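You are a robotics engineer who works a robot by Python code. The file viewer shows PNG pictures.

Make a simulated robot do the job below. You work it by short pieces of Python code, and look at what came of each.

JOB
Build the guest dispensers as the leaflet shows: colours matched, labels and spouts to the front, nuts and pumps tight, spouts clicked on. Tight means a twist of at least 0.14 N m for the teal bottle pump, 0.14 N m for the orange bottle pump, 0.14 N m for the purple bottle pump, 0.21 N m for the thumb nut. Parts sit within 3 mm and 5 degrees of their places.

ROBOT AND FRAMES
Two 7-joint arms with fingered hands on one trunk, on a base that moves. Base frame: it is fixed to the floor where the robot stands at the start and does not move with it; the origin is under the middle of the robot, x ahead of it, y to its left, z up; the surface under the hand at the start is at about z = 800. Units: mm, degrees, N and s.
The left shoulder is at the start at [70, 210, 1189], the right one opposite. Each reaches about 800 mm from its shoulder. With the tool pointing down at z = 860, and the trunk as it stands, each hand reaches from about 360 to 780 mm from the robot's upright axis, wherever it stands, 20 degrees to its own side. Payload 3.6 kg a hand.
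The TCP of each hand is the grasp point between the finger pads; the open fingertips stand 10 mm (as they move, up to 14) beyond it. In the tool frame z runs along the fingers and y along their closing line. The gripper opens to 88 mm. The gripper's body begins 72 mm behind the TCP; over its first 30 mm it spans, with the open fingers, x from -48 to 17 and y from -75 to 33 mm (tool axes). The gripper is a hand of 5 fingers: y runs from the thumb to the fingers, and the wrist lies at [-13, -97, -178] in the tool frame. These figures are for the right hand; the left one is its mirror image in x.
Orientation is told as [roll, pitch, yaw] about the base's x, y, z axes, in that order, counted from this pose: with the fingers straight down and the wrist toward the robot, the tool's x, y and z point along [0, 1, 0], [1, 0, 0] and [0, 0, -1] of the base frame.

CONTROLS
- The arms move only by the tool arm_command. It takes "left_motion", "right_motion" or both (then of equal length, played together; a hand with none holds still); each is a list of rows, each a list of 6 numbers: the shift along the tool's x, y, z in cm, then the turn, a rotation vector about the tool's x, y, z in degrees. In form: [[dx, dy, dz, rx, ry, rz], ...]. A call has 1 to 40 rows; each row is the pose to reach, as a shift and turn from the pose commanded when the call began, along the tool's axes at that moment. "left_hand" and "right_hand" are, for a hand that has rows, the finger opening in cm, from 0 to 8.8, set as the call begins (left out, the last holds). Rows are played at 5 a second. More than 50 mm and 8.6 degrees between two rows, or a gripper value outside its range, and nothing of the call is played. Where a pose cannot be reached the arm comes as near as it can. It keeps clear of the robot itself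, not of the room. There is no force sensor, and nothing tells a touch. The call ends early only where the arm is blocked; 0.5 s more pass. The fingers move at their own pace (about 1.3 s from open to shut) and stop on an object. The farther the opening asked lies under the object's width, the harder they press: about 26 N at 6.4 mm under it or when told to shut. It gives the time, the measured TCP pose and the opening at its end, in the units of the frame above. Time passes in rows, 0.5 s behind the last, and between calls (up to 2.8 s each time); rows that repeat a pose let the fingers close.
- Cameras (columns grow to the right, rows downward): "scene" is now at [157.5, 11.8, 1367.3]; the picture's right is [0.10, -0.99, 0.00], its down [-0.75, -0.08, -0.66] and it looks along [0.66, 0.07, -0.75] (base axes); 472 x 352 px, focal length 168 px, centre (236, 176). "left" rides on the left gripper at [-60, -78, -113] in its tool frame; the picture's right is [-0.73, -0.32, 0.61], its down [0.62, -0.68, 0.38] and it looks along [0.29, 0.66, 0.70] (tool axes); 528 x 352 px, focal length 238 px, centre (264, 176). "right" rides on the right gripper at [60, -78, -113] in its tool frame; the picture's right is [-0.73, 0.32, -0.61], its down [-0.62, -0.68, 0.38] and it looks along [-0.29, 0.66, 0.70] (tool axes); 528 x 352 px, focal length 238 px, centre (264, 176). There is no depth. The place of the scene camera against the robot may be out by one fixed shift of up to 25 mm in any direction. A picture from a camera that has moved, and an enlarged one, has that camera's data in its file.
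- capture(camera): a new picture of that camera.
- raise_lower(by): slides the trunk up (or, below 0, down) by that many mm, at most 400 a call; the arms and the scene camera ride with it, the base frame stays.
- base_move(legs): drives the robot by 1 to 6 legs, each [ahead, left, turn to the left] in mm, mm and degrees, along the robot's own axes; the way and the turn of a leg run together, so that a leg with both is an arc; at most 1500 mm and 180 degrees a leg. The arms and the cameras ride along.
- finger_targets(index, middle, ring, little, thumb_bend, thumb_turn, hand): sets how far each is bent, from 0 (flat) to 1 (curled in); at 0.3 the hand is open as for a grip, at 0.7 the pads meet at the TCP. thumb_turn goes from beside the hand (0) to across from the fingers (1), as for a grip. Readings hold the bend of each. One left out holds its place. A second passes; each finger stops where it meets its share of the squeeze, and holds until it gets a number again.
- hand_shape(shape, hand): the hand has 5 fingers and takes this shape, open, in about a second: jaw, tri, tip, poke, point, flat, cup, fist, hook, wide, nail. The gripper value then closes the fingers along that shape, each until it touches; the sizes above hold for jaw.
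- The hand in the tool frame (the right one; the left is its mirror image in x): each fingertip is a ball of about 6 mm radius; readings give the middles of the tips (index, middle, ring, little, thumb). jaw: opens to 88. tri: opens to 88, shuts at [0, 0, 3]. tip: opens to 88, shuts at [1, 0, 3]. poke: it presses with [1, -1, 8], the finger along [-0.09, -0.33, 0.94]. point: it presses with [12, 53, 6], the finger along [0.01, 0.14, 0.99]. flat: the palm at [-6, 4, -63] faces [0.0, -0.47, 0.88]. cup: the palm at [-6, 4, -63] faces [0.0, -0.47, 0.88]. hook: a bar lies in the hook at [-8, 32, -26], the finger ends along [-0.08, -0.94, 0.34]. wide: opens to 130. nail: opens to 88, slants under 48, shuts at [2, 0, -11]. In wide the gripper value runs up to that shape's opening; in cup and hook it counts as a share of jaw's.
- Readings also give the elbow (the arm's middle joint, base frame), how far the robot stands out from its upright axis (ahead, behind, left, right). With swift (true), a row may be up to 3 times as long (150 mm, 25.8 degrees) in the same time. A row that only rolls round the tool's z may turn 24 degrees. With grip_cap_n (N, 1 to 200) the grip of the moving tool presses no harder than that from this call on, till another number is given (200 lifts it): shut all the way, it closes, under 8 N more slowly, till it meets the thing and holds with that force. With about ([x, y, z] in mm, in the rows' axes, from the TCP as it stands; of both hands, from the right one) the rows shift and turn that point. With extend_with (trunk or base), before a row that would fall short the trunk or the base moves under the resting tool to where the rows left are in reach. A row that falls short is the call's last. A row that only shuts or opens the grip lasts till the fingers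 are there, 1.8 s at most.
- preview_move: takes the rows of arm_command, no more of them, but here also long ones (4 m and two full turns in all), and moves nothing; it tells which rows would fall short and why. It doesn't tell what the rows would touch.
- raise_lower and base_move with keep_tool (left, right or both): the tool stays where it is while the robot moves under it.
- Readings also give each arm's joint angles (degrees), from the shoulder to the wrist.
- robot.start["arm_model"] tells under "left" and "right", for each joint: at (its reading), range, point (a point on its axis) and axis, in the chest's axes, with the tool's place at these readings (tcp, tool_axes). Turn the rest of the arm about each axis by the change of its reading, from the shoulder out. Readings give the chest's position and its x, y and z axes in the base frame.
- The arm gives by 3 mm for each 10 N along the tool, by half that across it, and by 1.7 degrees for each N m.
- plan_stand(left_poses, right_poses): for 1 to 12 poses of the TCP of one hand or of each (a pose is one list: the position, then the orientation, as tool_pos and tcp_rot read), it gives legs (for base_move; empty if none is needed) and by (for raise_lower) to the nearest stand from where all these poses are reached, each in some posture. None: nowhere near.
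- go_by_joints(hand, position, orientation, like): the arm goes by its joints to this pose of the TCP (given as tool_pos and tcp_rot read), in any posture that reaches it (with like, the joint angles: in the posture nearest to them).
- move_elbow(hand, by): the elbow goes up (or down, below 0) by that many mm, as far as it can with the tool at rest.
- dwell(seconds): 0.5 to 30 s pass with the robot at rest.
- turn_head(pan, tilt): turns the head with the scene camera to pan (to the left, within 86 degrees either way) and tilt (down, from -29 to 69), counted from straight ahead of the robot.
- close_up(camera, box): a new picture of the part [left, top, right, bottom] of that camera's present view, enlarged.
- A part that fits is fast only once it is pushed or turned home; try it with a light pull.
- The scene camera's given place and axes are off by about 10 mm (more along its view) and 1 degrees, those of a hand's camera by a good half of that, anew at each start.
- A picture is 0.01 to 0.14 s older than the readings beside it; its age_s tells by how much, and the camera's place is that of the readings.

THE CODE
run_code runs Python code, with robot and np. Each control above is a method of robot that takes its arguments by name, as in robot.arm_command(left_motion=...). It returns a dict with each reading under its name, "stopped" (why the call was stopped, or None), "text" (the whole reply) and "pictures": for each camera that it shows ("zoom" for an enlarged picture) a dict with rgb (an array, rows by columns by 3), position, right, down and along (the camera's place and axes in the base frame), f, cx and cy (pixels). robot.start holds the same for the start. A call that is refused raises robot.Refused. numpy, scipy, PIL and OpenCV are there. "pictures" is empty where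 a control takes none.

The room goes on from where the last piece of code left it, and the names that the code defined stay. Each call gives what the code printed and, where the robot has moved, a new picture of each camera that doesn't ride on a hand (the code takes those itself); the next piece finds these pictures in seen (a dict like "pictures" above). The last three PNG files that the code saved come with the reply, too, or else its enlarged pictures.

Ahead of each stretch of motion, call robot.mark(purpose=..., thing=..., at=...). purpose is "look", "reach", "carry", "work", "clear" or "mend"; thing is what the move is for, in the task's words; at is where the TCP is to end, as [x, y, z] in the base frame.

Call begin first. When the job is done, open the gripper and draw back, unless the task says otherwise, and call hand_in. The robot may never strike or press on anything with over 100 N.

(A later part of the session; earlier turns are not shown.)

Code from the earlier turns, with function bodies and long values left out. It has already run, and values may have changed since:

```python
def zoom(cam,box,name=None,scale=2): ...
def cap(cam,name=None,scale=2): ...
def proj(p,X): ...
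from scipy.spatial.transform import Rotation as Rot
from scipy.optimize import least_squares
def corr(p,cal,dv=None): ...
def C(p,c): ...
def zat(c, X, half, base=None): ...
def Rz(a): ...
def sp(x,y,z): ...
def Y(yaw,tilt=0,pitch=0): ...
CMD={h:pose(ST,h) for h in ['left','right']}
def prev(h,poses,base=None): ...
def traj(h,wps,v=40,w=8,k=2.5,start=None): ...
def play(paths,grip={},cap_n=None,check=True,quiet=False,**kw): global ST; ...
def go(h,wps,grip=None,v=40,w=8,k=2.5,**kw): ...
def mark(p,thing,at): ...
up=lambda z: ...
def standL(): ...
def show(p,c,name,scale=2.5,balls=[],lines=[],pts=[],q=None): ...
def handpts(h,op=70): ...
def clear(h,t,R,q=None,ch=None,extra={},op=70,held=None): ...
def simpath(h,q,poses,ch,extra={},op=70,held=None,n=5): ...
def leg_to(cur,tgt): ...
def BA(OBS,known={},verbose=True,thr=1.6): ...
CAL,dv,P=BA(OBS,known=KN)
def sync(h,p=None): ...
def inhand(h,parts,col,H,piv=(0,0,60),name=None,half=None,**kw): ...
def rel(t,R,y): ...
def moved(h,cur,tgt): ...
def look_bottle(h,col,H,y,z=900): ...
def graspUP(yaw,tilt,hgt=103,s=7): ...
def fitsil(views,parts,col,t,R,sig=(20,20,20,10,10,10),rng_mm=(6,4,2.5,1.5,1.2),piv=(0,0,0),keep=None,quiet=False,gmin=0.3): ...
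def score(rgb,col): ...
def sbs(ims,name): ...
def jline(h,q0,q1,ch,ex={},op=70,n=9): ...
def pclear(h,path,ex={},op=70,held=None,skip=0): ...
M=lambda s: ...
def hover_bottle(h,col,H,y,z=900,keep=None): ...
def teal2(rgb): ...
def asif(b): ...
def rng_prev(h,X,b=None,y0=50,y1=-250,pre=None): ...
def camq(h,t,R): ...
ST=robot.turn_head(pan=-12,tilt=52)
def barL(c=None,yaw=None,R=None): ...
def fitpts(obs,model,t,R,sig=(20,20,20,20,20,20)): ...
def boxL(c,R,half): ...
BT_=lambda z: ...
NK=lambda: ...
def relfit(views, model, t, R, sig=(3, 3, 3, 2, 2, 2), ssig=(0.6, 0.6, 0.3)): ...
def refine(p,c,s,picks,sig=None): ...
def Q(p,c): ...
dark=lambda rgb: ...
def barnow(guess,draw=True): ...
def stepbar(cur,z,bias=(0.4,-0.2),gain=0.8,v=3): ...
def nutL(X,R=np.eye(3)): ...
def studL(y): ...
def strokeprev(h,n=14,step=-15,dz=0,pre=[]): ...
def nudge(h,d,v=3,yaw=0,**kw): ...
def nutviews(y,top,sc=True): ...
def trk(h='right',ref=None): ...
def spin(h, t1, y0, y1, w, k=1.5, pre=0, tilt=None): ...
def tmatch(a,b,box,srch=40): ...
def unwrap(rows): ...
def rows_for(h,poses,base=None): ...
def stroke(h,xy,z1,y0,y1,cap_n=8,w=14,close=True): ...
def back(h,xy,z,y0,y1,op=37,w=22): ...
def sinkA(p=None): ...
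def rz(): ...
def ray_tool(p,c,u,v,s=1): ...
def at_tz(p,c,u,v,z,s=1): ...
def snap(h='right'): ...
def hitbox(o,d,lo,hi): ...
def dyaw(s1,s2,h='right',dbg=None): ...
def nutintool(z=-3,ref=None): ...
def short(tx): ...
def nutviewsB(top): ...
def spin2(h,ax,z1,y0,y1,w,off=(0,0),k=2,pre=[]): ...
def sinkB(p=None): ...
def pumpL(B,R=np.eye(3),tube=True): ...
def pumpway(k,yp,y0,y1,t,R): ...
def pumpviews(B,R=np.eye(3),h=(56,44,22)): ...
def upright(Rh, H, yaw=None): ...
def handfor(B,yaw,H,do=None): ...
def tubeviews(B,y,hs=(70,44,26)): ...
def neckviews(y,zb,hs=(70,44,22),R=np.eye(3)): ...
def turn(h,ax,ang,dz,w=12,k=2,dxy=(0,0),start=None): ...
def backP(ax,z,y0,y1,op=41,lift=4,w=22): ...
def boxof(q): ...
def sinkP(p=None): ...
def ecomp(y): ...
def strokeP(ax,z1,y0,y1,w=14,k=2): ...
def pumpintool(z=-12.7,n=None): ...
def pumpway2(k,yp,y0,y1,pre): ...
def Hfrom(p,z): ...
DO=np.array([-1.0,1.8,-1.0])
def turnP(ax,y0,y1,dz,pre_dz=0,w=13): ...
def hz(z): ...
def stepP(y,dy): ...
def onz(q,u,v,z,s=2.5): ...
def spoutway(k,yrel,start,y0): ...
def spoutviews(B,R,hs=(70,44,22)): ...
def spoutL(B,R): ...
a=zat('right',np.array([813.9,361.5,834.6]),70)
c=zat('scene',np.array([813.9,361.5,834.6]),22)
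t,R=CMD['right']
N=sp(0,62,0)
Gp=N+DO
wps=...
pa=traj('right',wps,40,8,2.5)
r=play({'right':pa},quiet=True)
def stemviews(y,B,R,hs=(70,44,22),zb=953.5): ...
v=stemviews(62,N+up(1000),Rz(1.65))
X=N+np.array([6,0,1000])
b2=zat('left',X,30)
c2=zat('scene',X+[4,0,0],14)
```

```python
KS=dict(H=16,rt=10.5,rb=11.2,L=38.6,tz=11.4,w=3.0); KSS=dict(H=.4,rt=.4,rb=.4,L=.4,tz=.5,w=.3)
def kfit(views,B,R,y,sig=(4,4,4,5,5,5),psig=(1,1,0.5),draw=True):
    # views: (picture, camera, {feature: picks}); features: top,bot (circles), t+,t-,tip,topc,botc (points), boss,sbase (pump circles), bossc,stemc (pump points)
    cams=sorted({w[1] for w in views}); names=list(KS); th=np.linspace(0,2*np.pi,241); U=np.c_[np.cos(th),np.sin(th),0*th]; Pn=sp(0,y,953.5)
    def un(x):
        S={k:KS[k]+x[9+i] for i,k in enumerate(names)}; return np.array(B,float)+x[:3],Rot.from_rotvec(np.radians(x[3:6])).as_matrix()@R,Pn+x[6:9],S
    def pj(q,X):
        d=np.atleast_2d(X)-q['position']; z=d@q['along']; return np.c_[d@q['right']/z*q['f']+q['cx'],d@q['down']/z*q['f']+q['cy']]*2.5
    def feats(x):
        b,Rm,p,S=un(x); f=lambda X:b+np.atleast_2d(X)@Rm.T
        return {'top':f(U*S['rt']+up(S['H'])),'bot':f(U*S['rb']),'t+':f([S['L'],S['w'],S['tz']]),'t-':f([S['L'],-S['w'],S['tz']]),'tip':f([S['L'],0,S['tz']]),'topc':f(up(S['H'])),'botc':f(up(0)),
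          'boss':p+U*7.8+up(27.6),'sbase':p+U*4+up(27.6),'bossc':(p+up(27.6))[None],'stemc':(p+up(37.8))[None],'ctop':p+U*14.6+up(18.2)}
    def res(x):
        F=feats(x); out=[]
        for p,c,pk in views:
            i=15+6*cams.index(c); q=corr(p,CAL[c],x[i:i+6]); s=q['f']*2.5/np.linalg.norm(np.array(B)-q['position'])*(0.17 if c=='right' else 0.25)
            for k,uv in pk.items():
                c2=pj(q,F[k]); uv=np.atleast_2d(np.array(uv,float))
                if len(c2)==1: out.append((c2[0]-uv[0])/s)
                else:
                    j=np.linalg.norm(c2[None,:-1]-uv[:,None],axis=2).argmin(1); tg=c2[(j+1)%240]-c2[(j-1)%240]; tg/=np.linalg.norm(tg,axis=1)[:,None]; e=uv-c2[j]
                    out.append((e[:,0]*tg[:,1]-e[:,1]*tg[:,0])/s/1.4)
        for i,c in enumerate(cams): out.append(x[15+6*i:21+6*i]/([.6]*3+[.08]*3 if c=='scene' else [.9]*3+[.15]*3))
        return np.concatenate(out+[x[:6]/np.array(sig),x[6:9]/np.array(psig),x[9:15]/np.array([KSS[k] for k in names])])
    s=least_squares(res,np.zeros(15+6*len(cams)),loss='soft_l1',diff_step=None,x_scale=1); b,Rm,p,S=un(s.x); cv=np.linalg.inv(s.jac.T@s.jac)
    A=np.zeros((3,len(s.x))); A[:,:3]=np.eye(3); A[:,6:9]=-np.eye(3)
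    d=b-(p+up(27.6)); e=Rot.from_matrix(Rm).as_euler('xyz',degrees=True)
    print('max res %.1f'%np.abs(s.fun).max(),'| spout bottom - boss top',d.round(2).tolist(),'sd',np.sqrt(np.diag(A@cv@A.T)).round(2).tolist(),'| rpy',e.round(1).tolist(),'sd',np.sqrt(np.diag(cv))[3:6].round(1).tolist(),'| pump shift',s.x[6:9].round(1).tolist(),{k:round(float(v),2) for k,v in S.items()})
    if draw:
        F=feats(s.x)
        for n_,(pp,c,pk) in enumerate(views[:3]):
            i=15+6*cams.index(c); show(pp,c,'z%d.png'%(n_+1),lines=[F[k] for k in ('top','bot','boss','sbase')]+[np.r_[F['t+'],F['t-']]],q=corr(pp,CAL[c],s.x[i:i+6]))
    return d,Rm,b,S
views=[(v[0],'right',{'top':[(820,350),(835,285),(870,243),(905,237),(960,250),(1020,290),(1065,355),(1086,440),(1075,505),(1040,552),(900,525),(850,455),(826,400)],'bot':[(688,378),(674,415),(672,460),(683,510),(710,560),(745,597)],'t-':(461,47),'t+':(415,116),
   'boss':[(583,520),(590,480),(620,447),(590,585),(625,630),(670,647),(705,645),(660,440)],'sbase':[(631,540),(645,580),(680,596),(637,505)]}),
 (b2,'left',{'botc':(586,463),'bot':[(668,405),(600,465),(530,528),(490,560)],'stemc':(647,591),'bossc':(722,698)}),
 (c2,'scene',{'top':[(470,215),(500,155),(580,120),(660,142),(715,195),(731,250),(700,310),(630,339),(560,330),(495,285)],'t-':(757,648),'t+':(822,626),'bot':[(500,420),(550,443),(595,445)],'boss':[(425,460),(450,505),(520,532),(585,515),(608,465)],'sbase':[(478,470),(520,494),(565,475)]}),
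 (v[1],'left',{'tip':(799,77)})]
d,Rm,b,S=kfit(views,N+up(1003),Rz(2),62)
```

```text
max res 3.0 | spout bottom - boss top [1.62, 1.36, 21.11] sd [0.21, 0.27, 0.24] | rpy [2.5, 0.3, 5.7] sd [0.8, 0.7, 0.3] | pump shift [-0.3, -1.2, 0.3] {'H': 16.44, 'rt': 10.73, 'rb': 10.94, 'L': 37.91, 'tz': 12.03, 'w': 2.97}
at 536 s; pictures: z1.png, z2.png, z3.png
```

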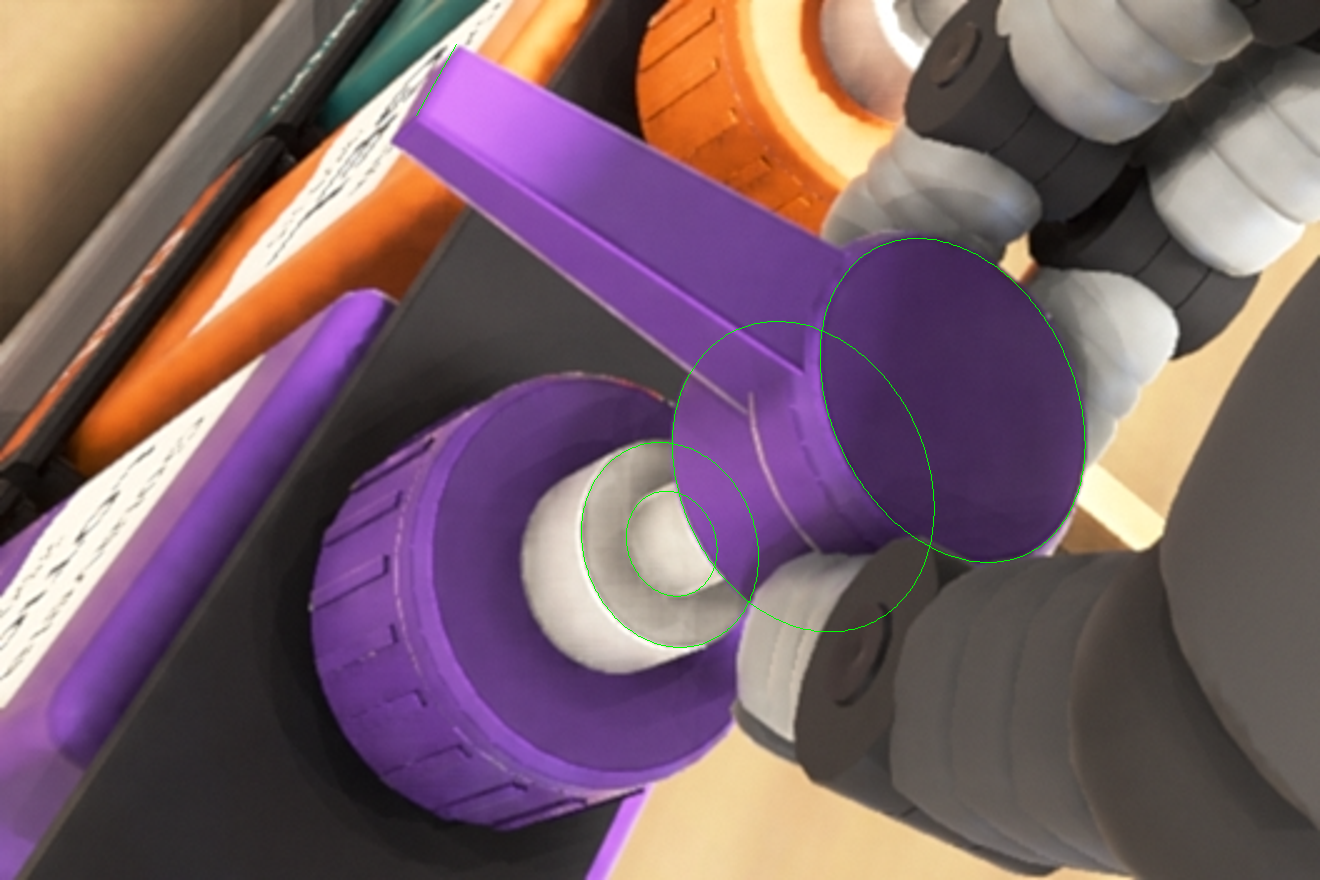

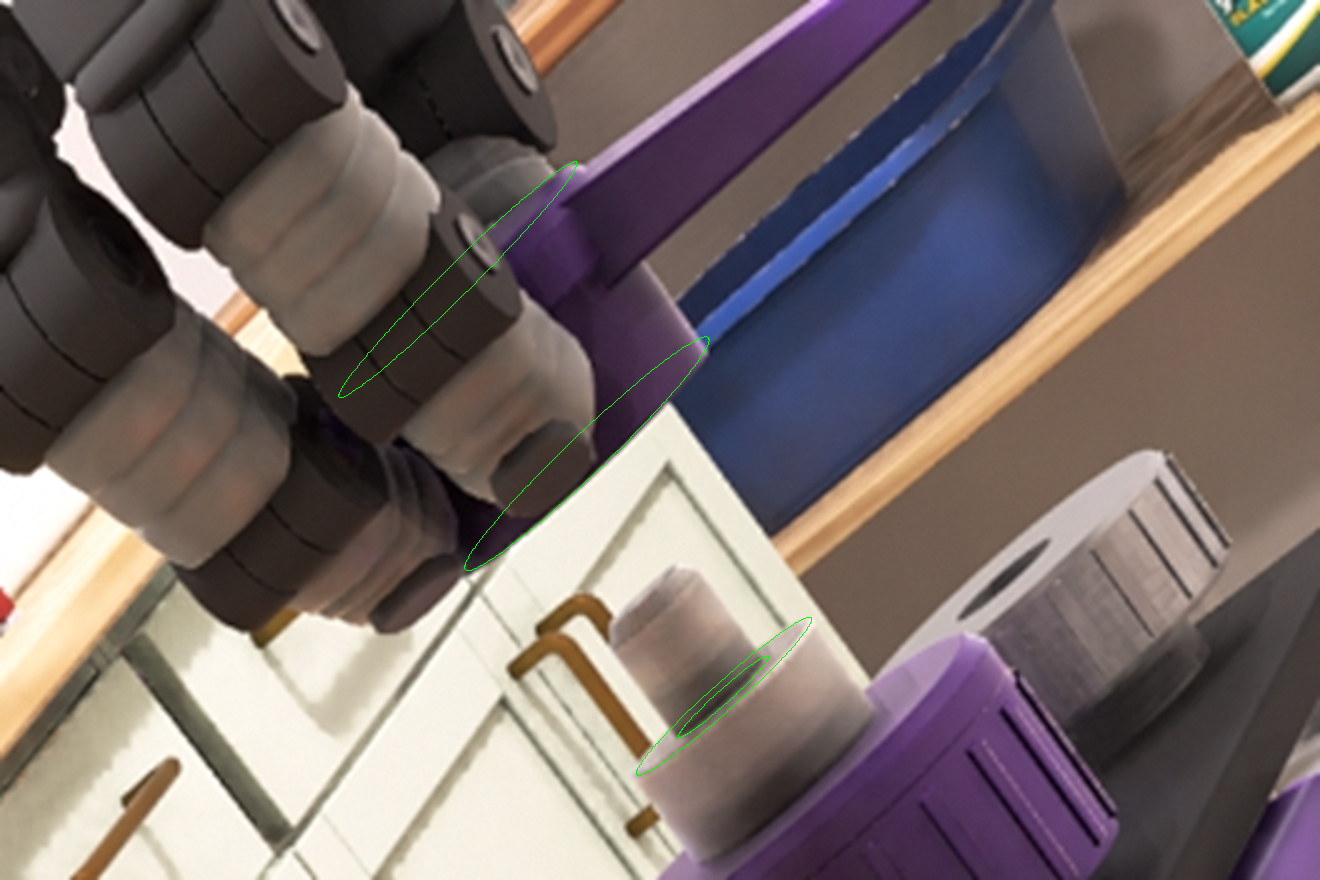

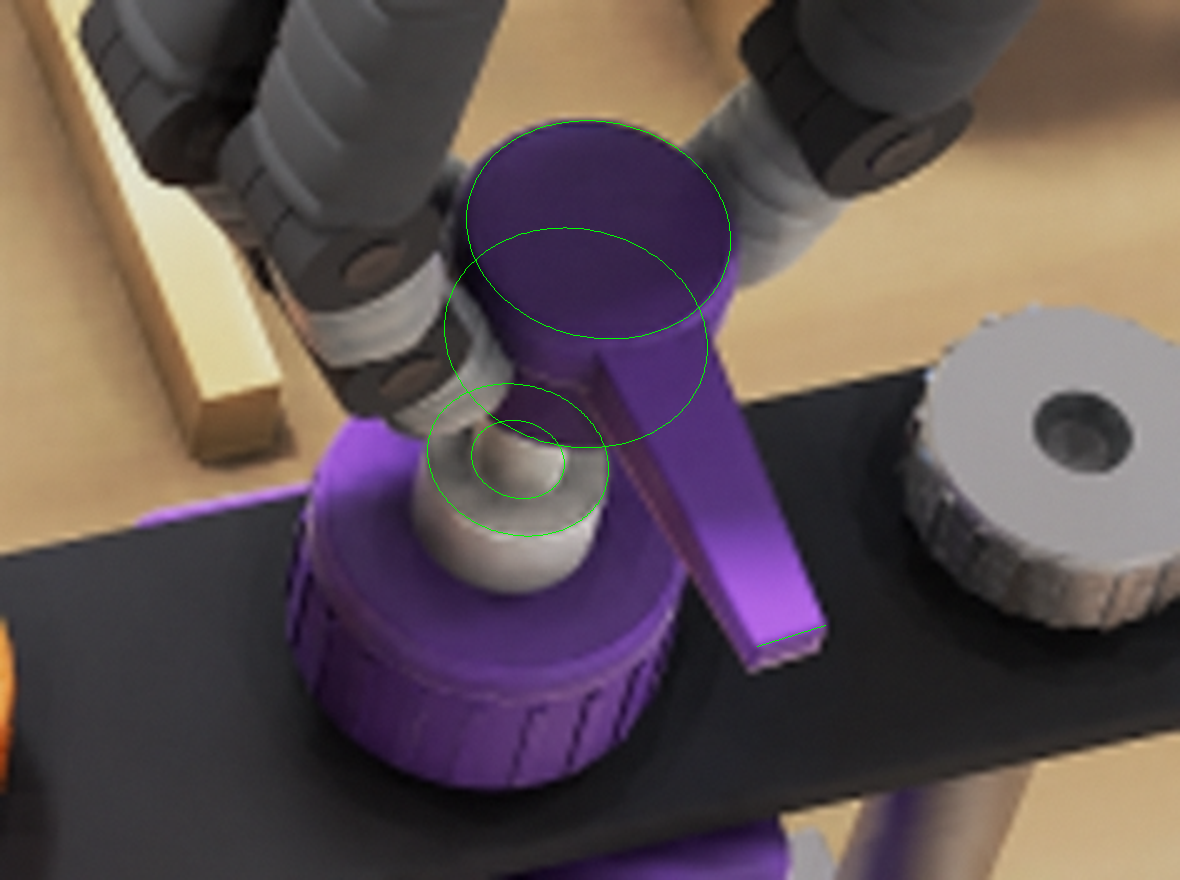

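```python
KS.update(H=16.4,rt=10.7,rb=11.0,L=38.0,tz=12.0,w=3.0)
c3=zat('scene',sp(0,0,920),52); show(c3,'scene','z1.png',lines=standL()+[np.array([sp(21,-132,949.3),sp(21,132,949.3),sp(-21,132,949.3),sp(-21,-132,949.3),sp(21,-132,949.3)])])
```

```text
at 536 s; pictures: z1.png
```

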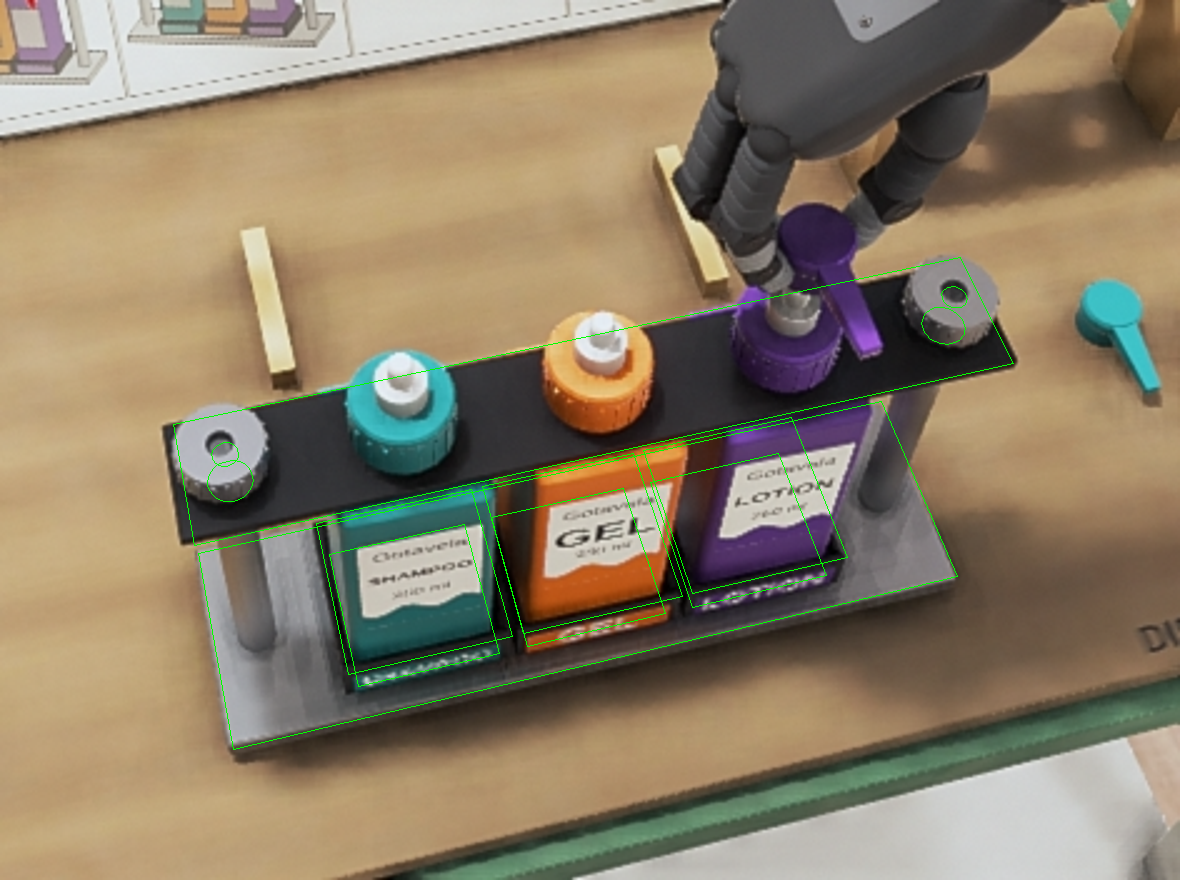

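```python
def spouthand(d,Rm,b,h,yaw=1.4):
    t,R=CMD['right']; Rc=Rz(yaw)@Rm.T; return b-d+up(h)+Rc@(t-DO-b)+DO,Rc@R
t1,R1=spouthand(d,Rm,b,12.3); print(t1-CMD['right'][0],Rot.from_matrix(R1@CMD['right'][1].T).as_rotvec(degrees=True))
go('right',[(t1,R1)],v=4,w=2,k=1.5,quiet=True); print(ST['right_tool_pos'],ST['right_tcp_rot'])
def closeviews(y,z,B=None,R=None):
    X=sp(6,y,z); L=[] if B is None else spoutL(B,R)
    a=zoom('right',KB); b=zat('left',X,30); c=zat('scene',X+[4,0,0],14)
    show(a,'right','z1.png',lines=L);show(b,'left','z2.png',lines=L);show(c,'scene','z3.png',lines=L); return a,b,c
u0,w0=proj(C(cap('right'),'right'),N+np.array([10,0,998.])); KB=[int(u0-70),int(w0-47),int(u0+70),int(w0+46)]; print(KB)
v=closeviews(62,995)
```

```text
[-1.7 -0.9 -8.8] [-2.5 -0.5 -4.3]
[861.6, 234.6, 1002.4] [0.5, -2.3, -92.5]
[172, 162, 312, 255]
at 538 s; pictures: scene, z1.png, z2.png, z3.png
```

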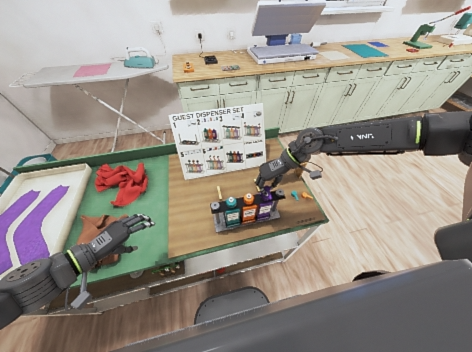

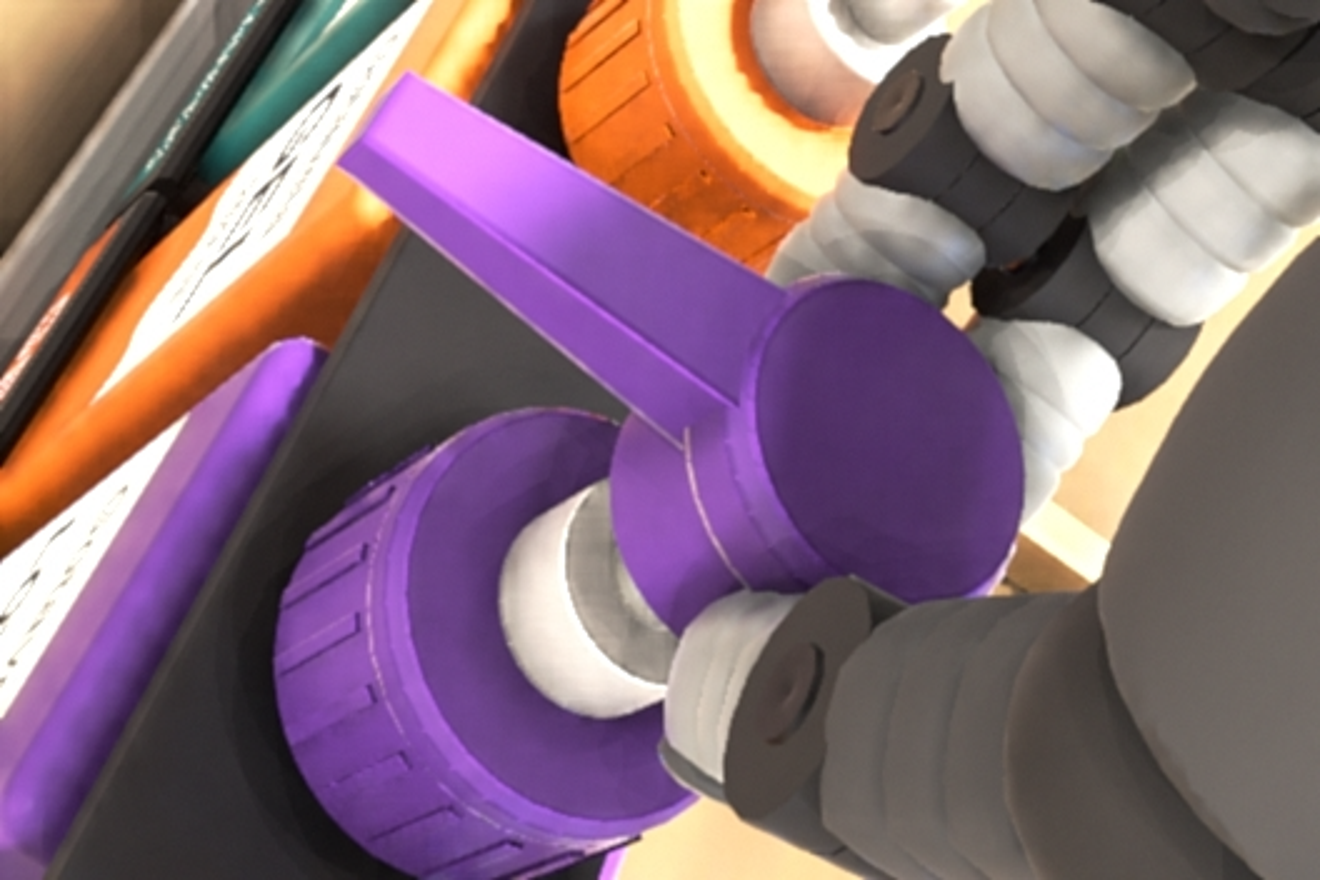

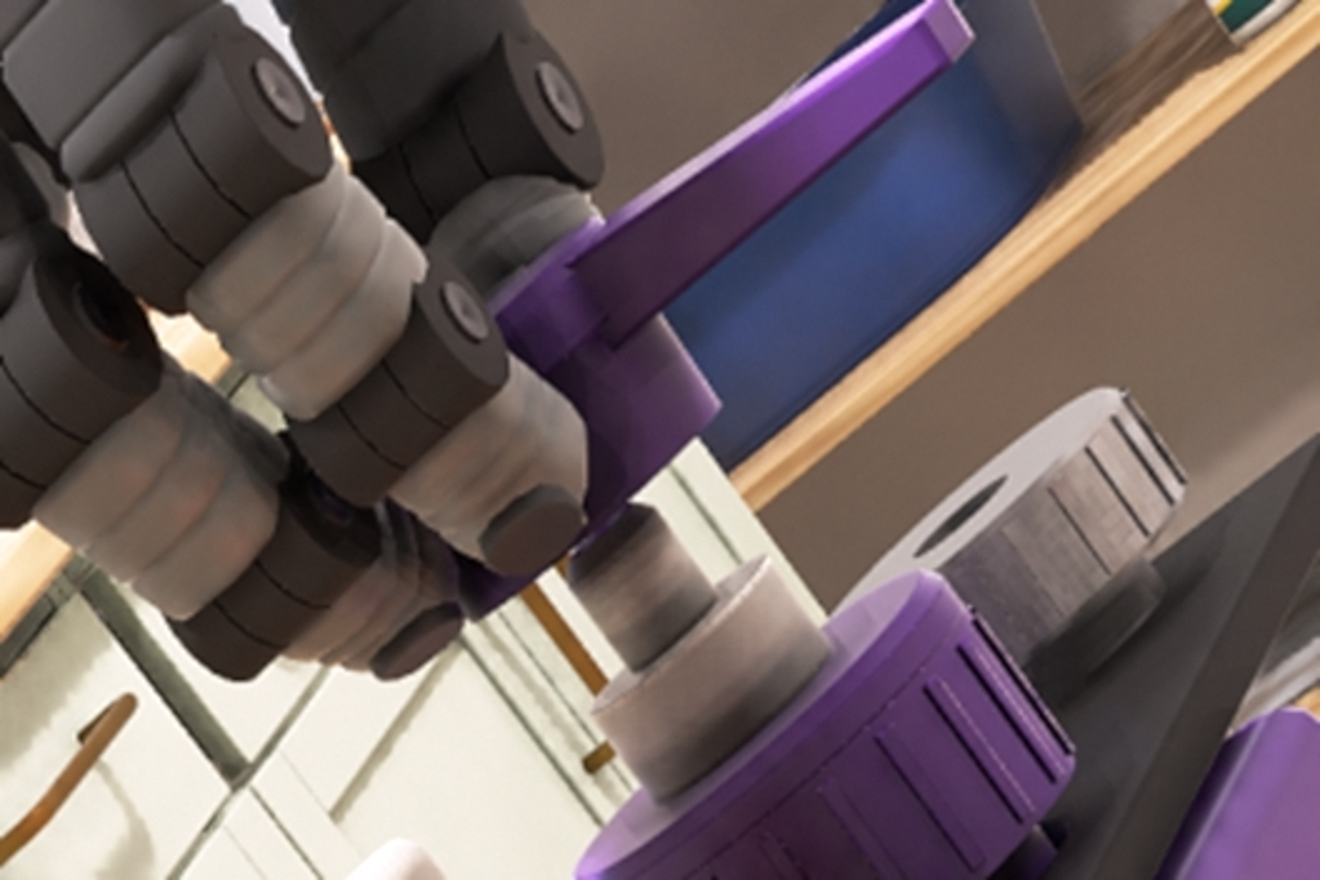

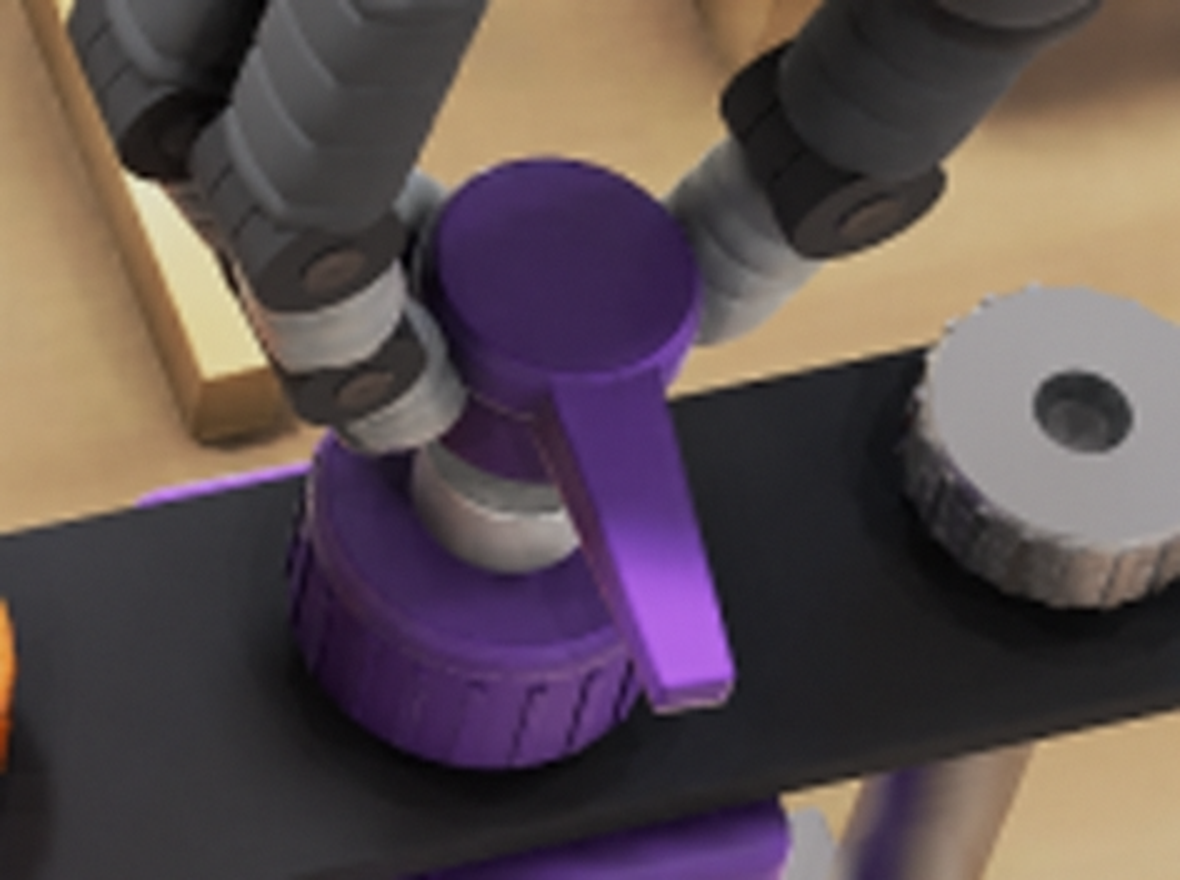

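```python
views=[(v[0],'right',{'top':[(757,390),(772,322),(810,283),(845,278),(900,290),(955,328),(1003,395),(1023,475),(1012,543),(975,593),(835,565),(785,495),(762,440)],'bot':[(627,418),(613,455),(611,500),(622,550),(648,600),(678,633)],'t-':(409,72),'t+':(362,139),
   'boss':[(565,560),(570,525),(590,492),(578,615),(610,658),(650,682)]}),
 (v[1],'left',{'botc':(596,513),'bot':[(690,440),(640,490),(530,583),(490,610)],'bossc':(680,636)}),
 (v[2],'scene',{'top':[(439,255),(468,193),(548,158),(625,180),(680,232),(698,290),(668,345),(600,374),(530,366),(465,322)],'t-':(657,688),'t+':(727,677),'bot':[(450,450),(500,477),(545,485)],'boss':[(432,455),(470,497),(520,513),(565,506)]})]
d,Rm,b,S=kfit(views,N+up(993),Rz(1.5),62,sig=(3,3,3,1.2,1.2,2))
```

```text
max res 1.7 | spout bottom - boss top [0.8, -0.7, 11.88] sd [0.2, 0.25, 0.24] | rpy [-0.6, 1.0, -1.6] sd [0.7, 0.6, 0.3] | pump shift [-0.3, -0.8, 0.2] {'H': 16.47, 'rt': 10.68, 'rb': 10.98, 'L': 37.51, 'tz': 11.68, 'w': 3.02}
at 538 s; pictures: z1.png, z2.png, z3.png
```

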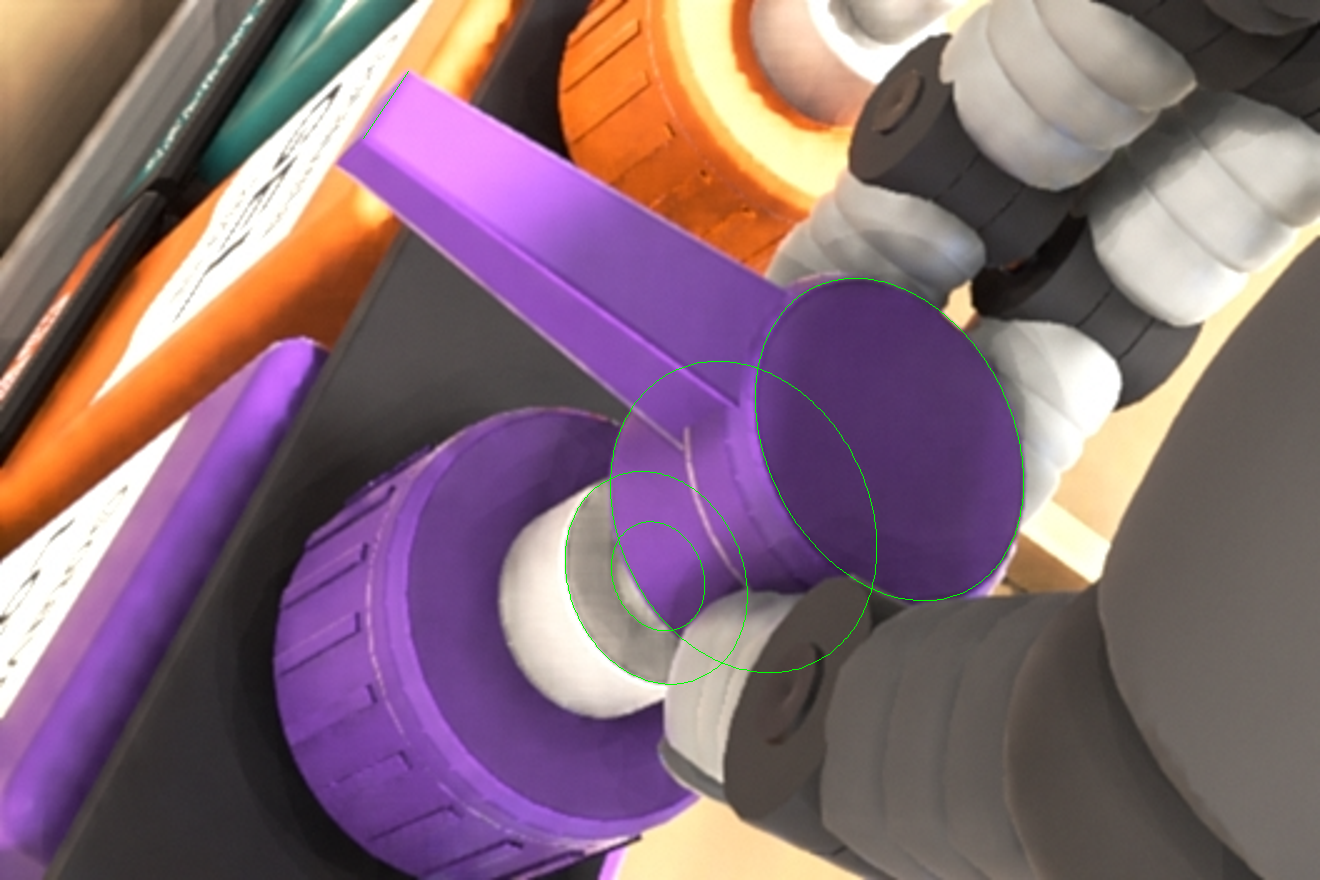

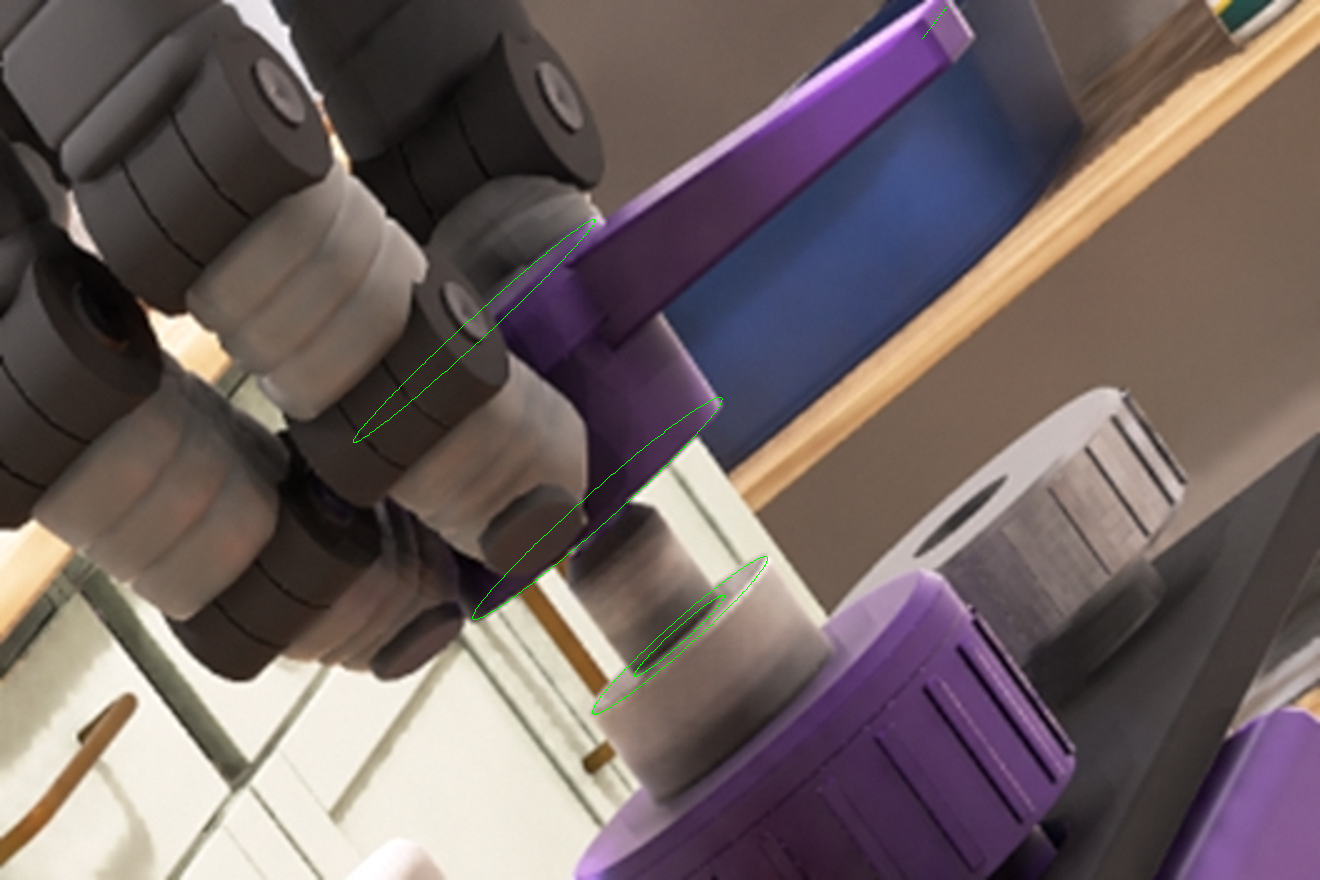

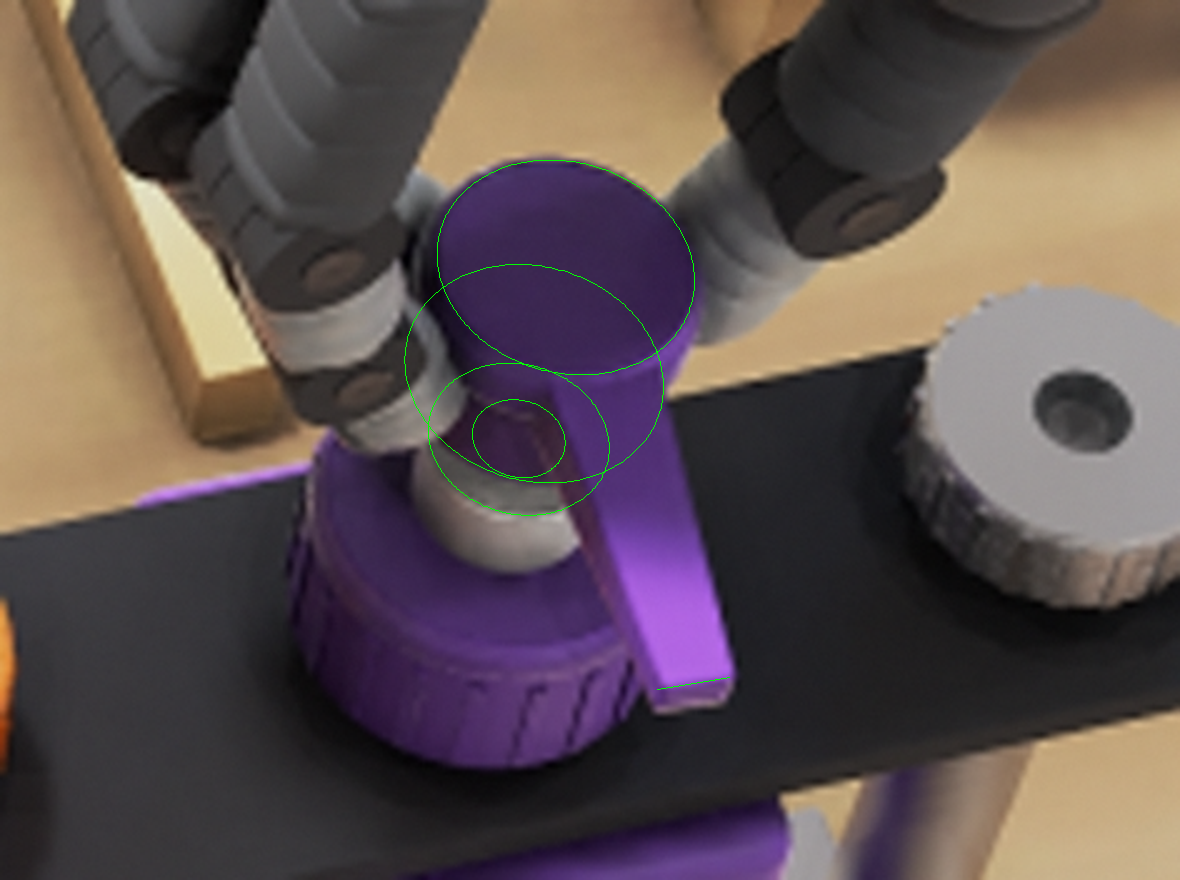

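```python
Rm2=Rot.from_euler('xyz',[-0.3,0.6,-1.6],degrees=True).as_matrix()
t1,R1=spouthand(d,Rm2,b,11.0); print(t1-CMD['right'][0])
mark('work','purple spout',t1-up(11))
go('right',[(t1,R1,1.5,2),(t1-up(6.2),R1,2)],k=1,quiet=True); print(ST['right_tool_pos'],ST['right_tcp_rot'],ST['right_fingertips'])
v=closeviews(62,995)
```

```text
[-0.9  0.5 -0.9]
[860.6, 235.5, 995.8] [1.1, -2.1, -89.6] [[8.7, 14.2, 2.8], [-7.3, 10.8, 4.3], [-20.7, -4.0, -55.3], [-31.0, -4.5, -58.9], [1.3, -13.9, 2.1]]
at 539 s; pictures: scene, z1.png, z2.png, z3.png
```

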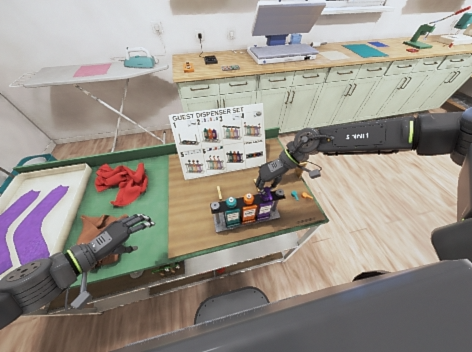

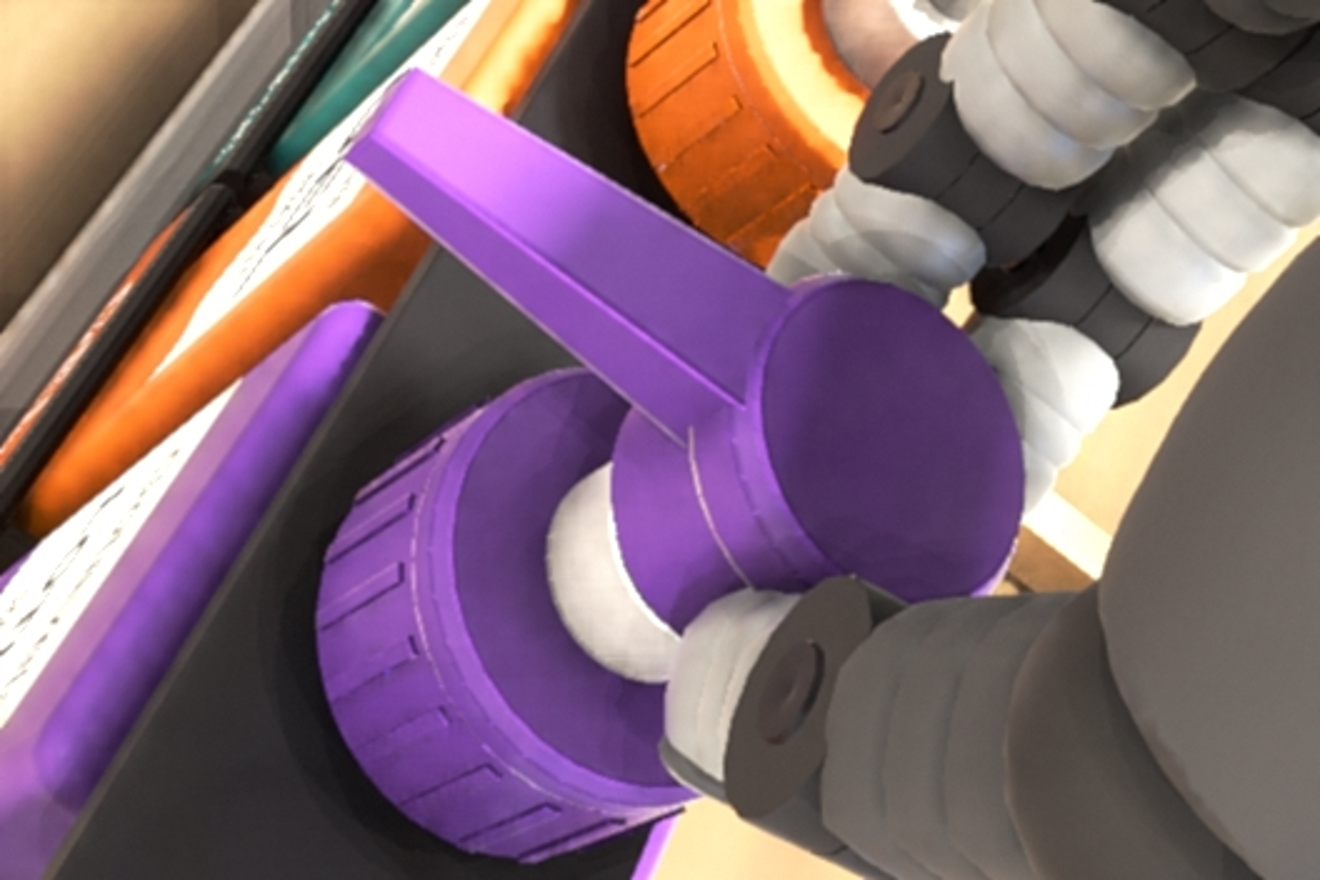

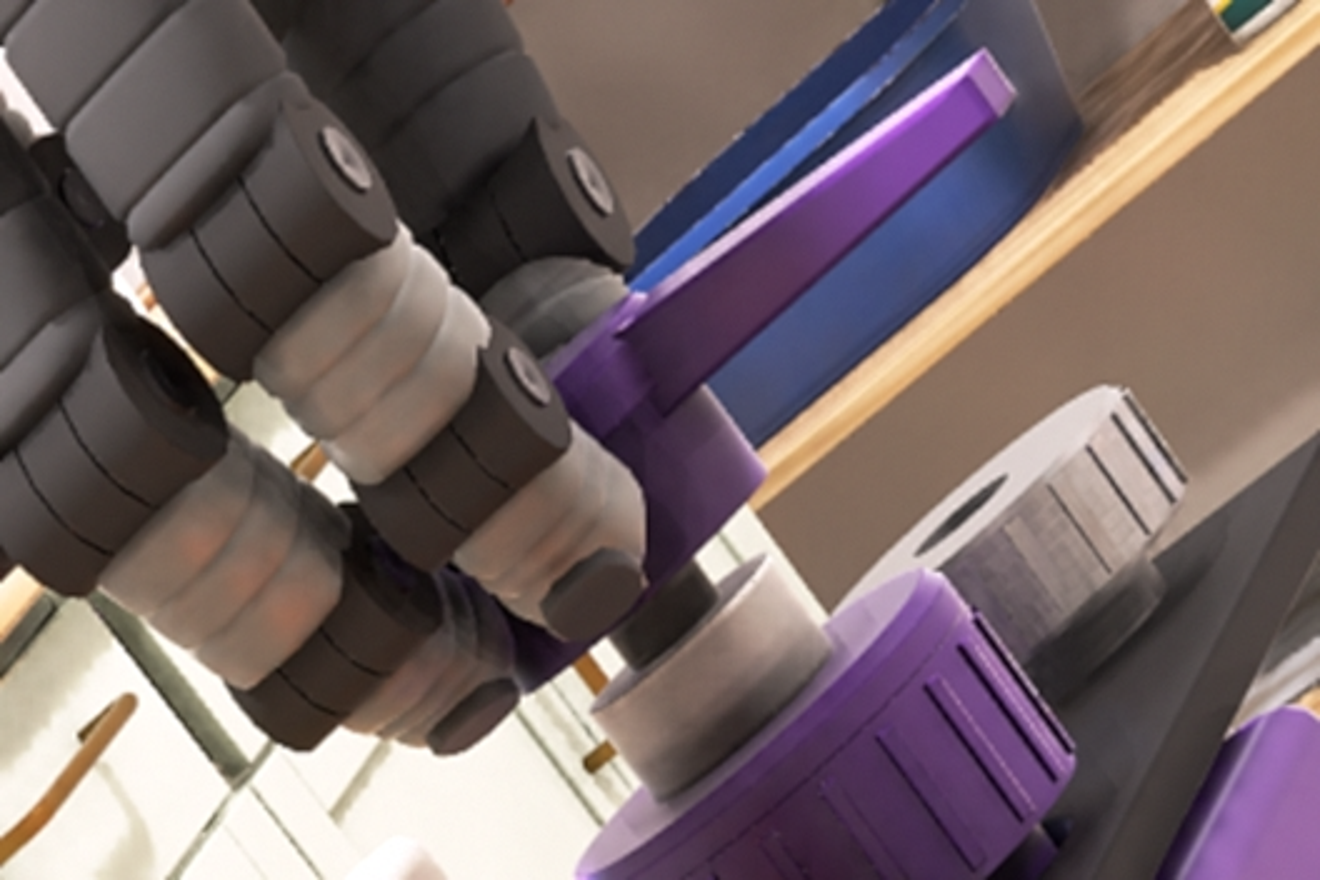

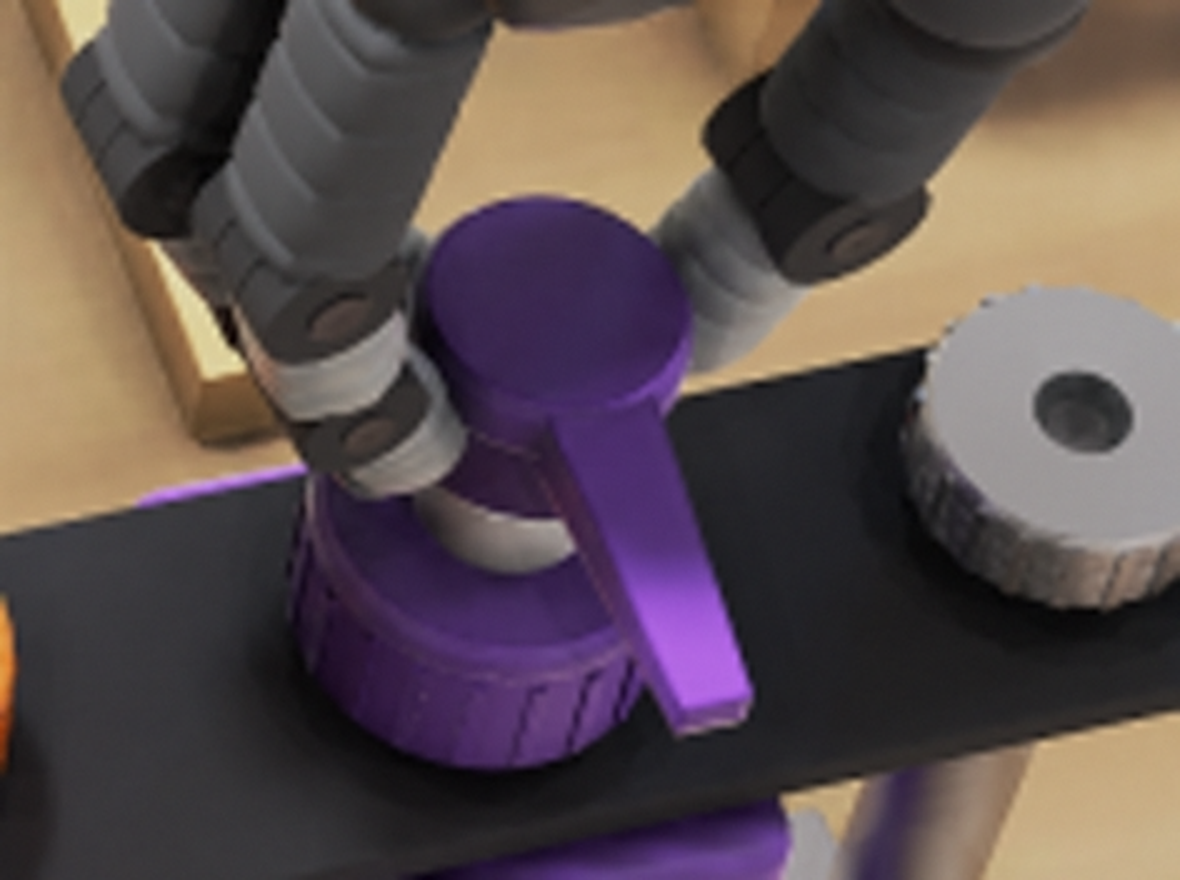

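```python
views=[(v[0],'right',{'top':[(764,390),(778,322),(815,285),(848,279),(900,291),(955,328),(1003,395),(1024,475),(1013,543),(975,593),(838,568),(790,500),(768,440)],'bot':[(629,415),(614,455),(612,500),(623,550),(650,600),(680,632)],'t-':(415,69),'t+':(369,136),
   'boss':[(610,530),(625,577),(660,622)]}),
 (v[1],'left',{'botc':(643,585),'bossc':(680,636),'tip':(975,58)}),
 (v[2],'scene',{'top':[(428,292),(458,230),(538,197),(615,219),(670,270),(688,325),(658,380),(592,409),(520,402),(455,360)],'t-':(679,713),'t+':(747,696),'bot':[(445,488),(495,513),(545,520)]})]
d,Rm,b,S=kfit(views,N+up(986),Rz(1.5),62,sig=(3,3,3,1.2,1.2,2),draw=False)
KREF=v
```

```text
max res 2.9 | spout bottom - boss top [0.25, 0.16, 5.39] sd [0.31, 0.42, 0.47] | rpy [0.0, -1.2, 2.2] sd [0.7, 0.7, 0.3] | pump shift [0.0, -1.3, 0.1] {'H': 16.73, 'rt': 10.79, 'rb': 10.82, 'L': 37.93, 'tz': 12.37, 'w': 3.03}
at 539 s; pictures: none, as the robot has not moved
```

```python
t,R=CMD['right']
go('right',[(t-up(7.5),R,1.5)],grip=0,k=1,cap_n=18,quiet=True); print(CMD['right'][0],ST['right_tool_pos'],ST['right_tcp_rot'],ST['right_gripper_width'],ST['right_fingertips'])
v=closeviews(62,995)
```

```text
[860.6 238.2 986.6] [859.8, 235.7, 990.9] [0.9, -2.2, -89.5] 12.9 [[6.5, 13.2, 2.5], [-6.8, 8.9, 3.2], [-20.7, -3.4, -54.9], [-31.0, -4.5, -58.9], [0.2, -13.2, 2.0]]
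at 540 s; pictures: scene, z1.png, z2.png, z3.png
```

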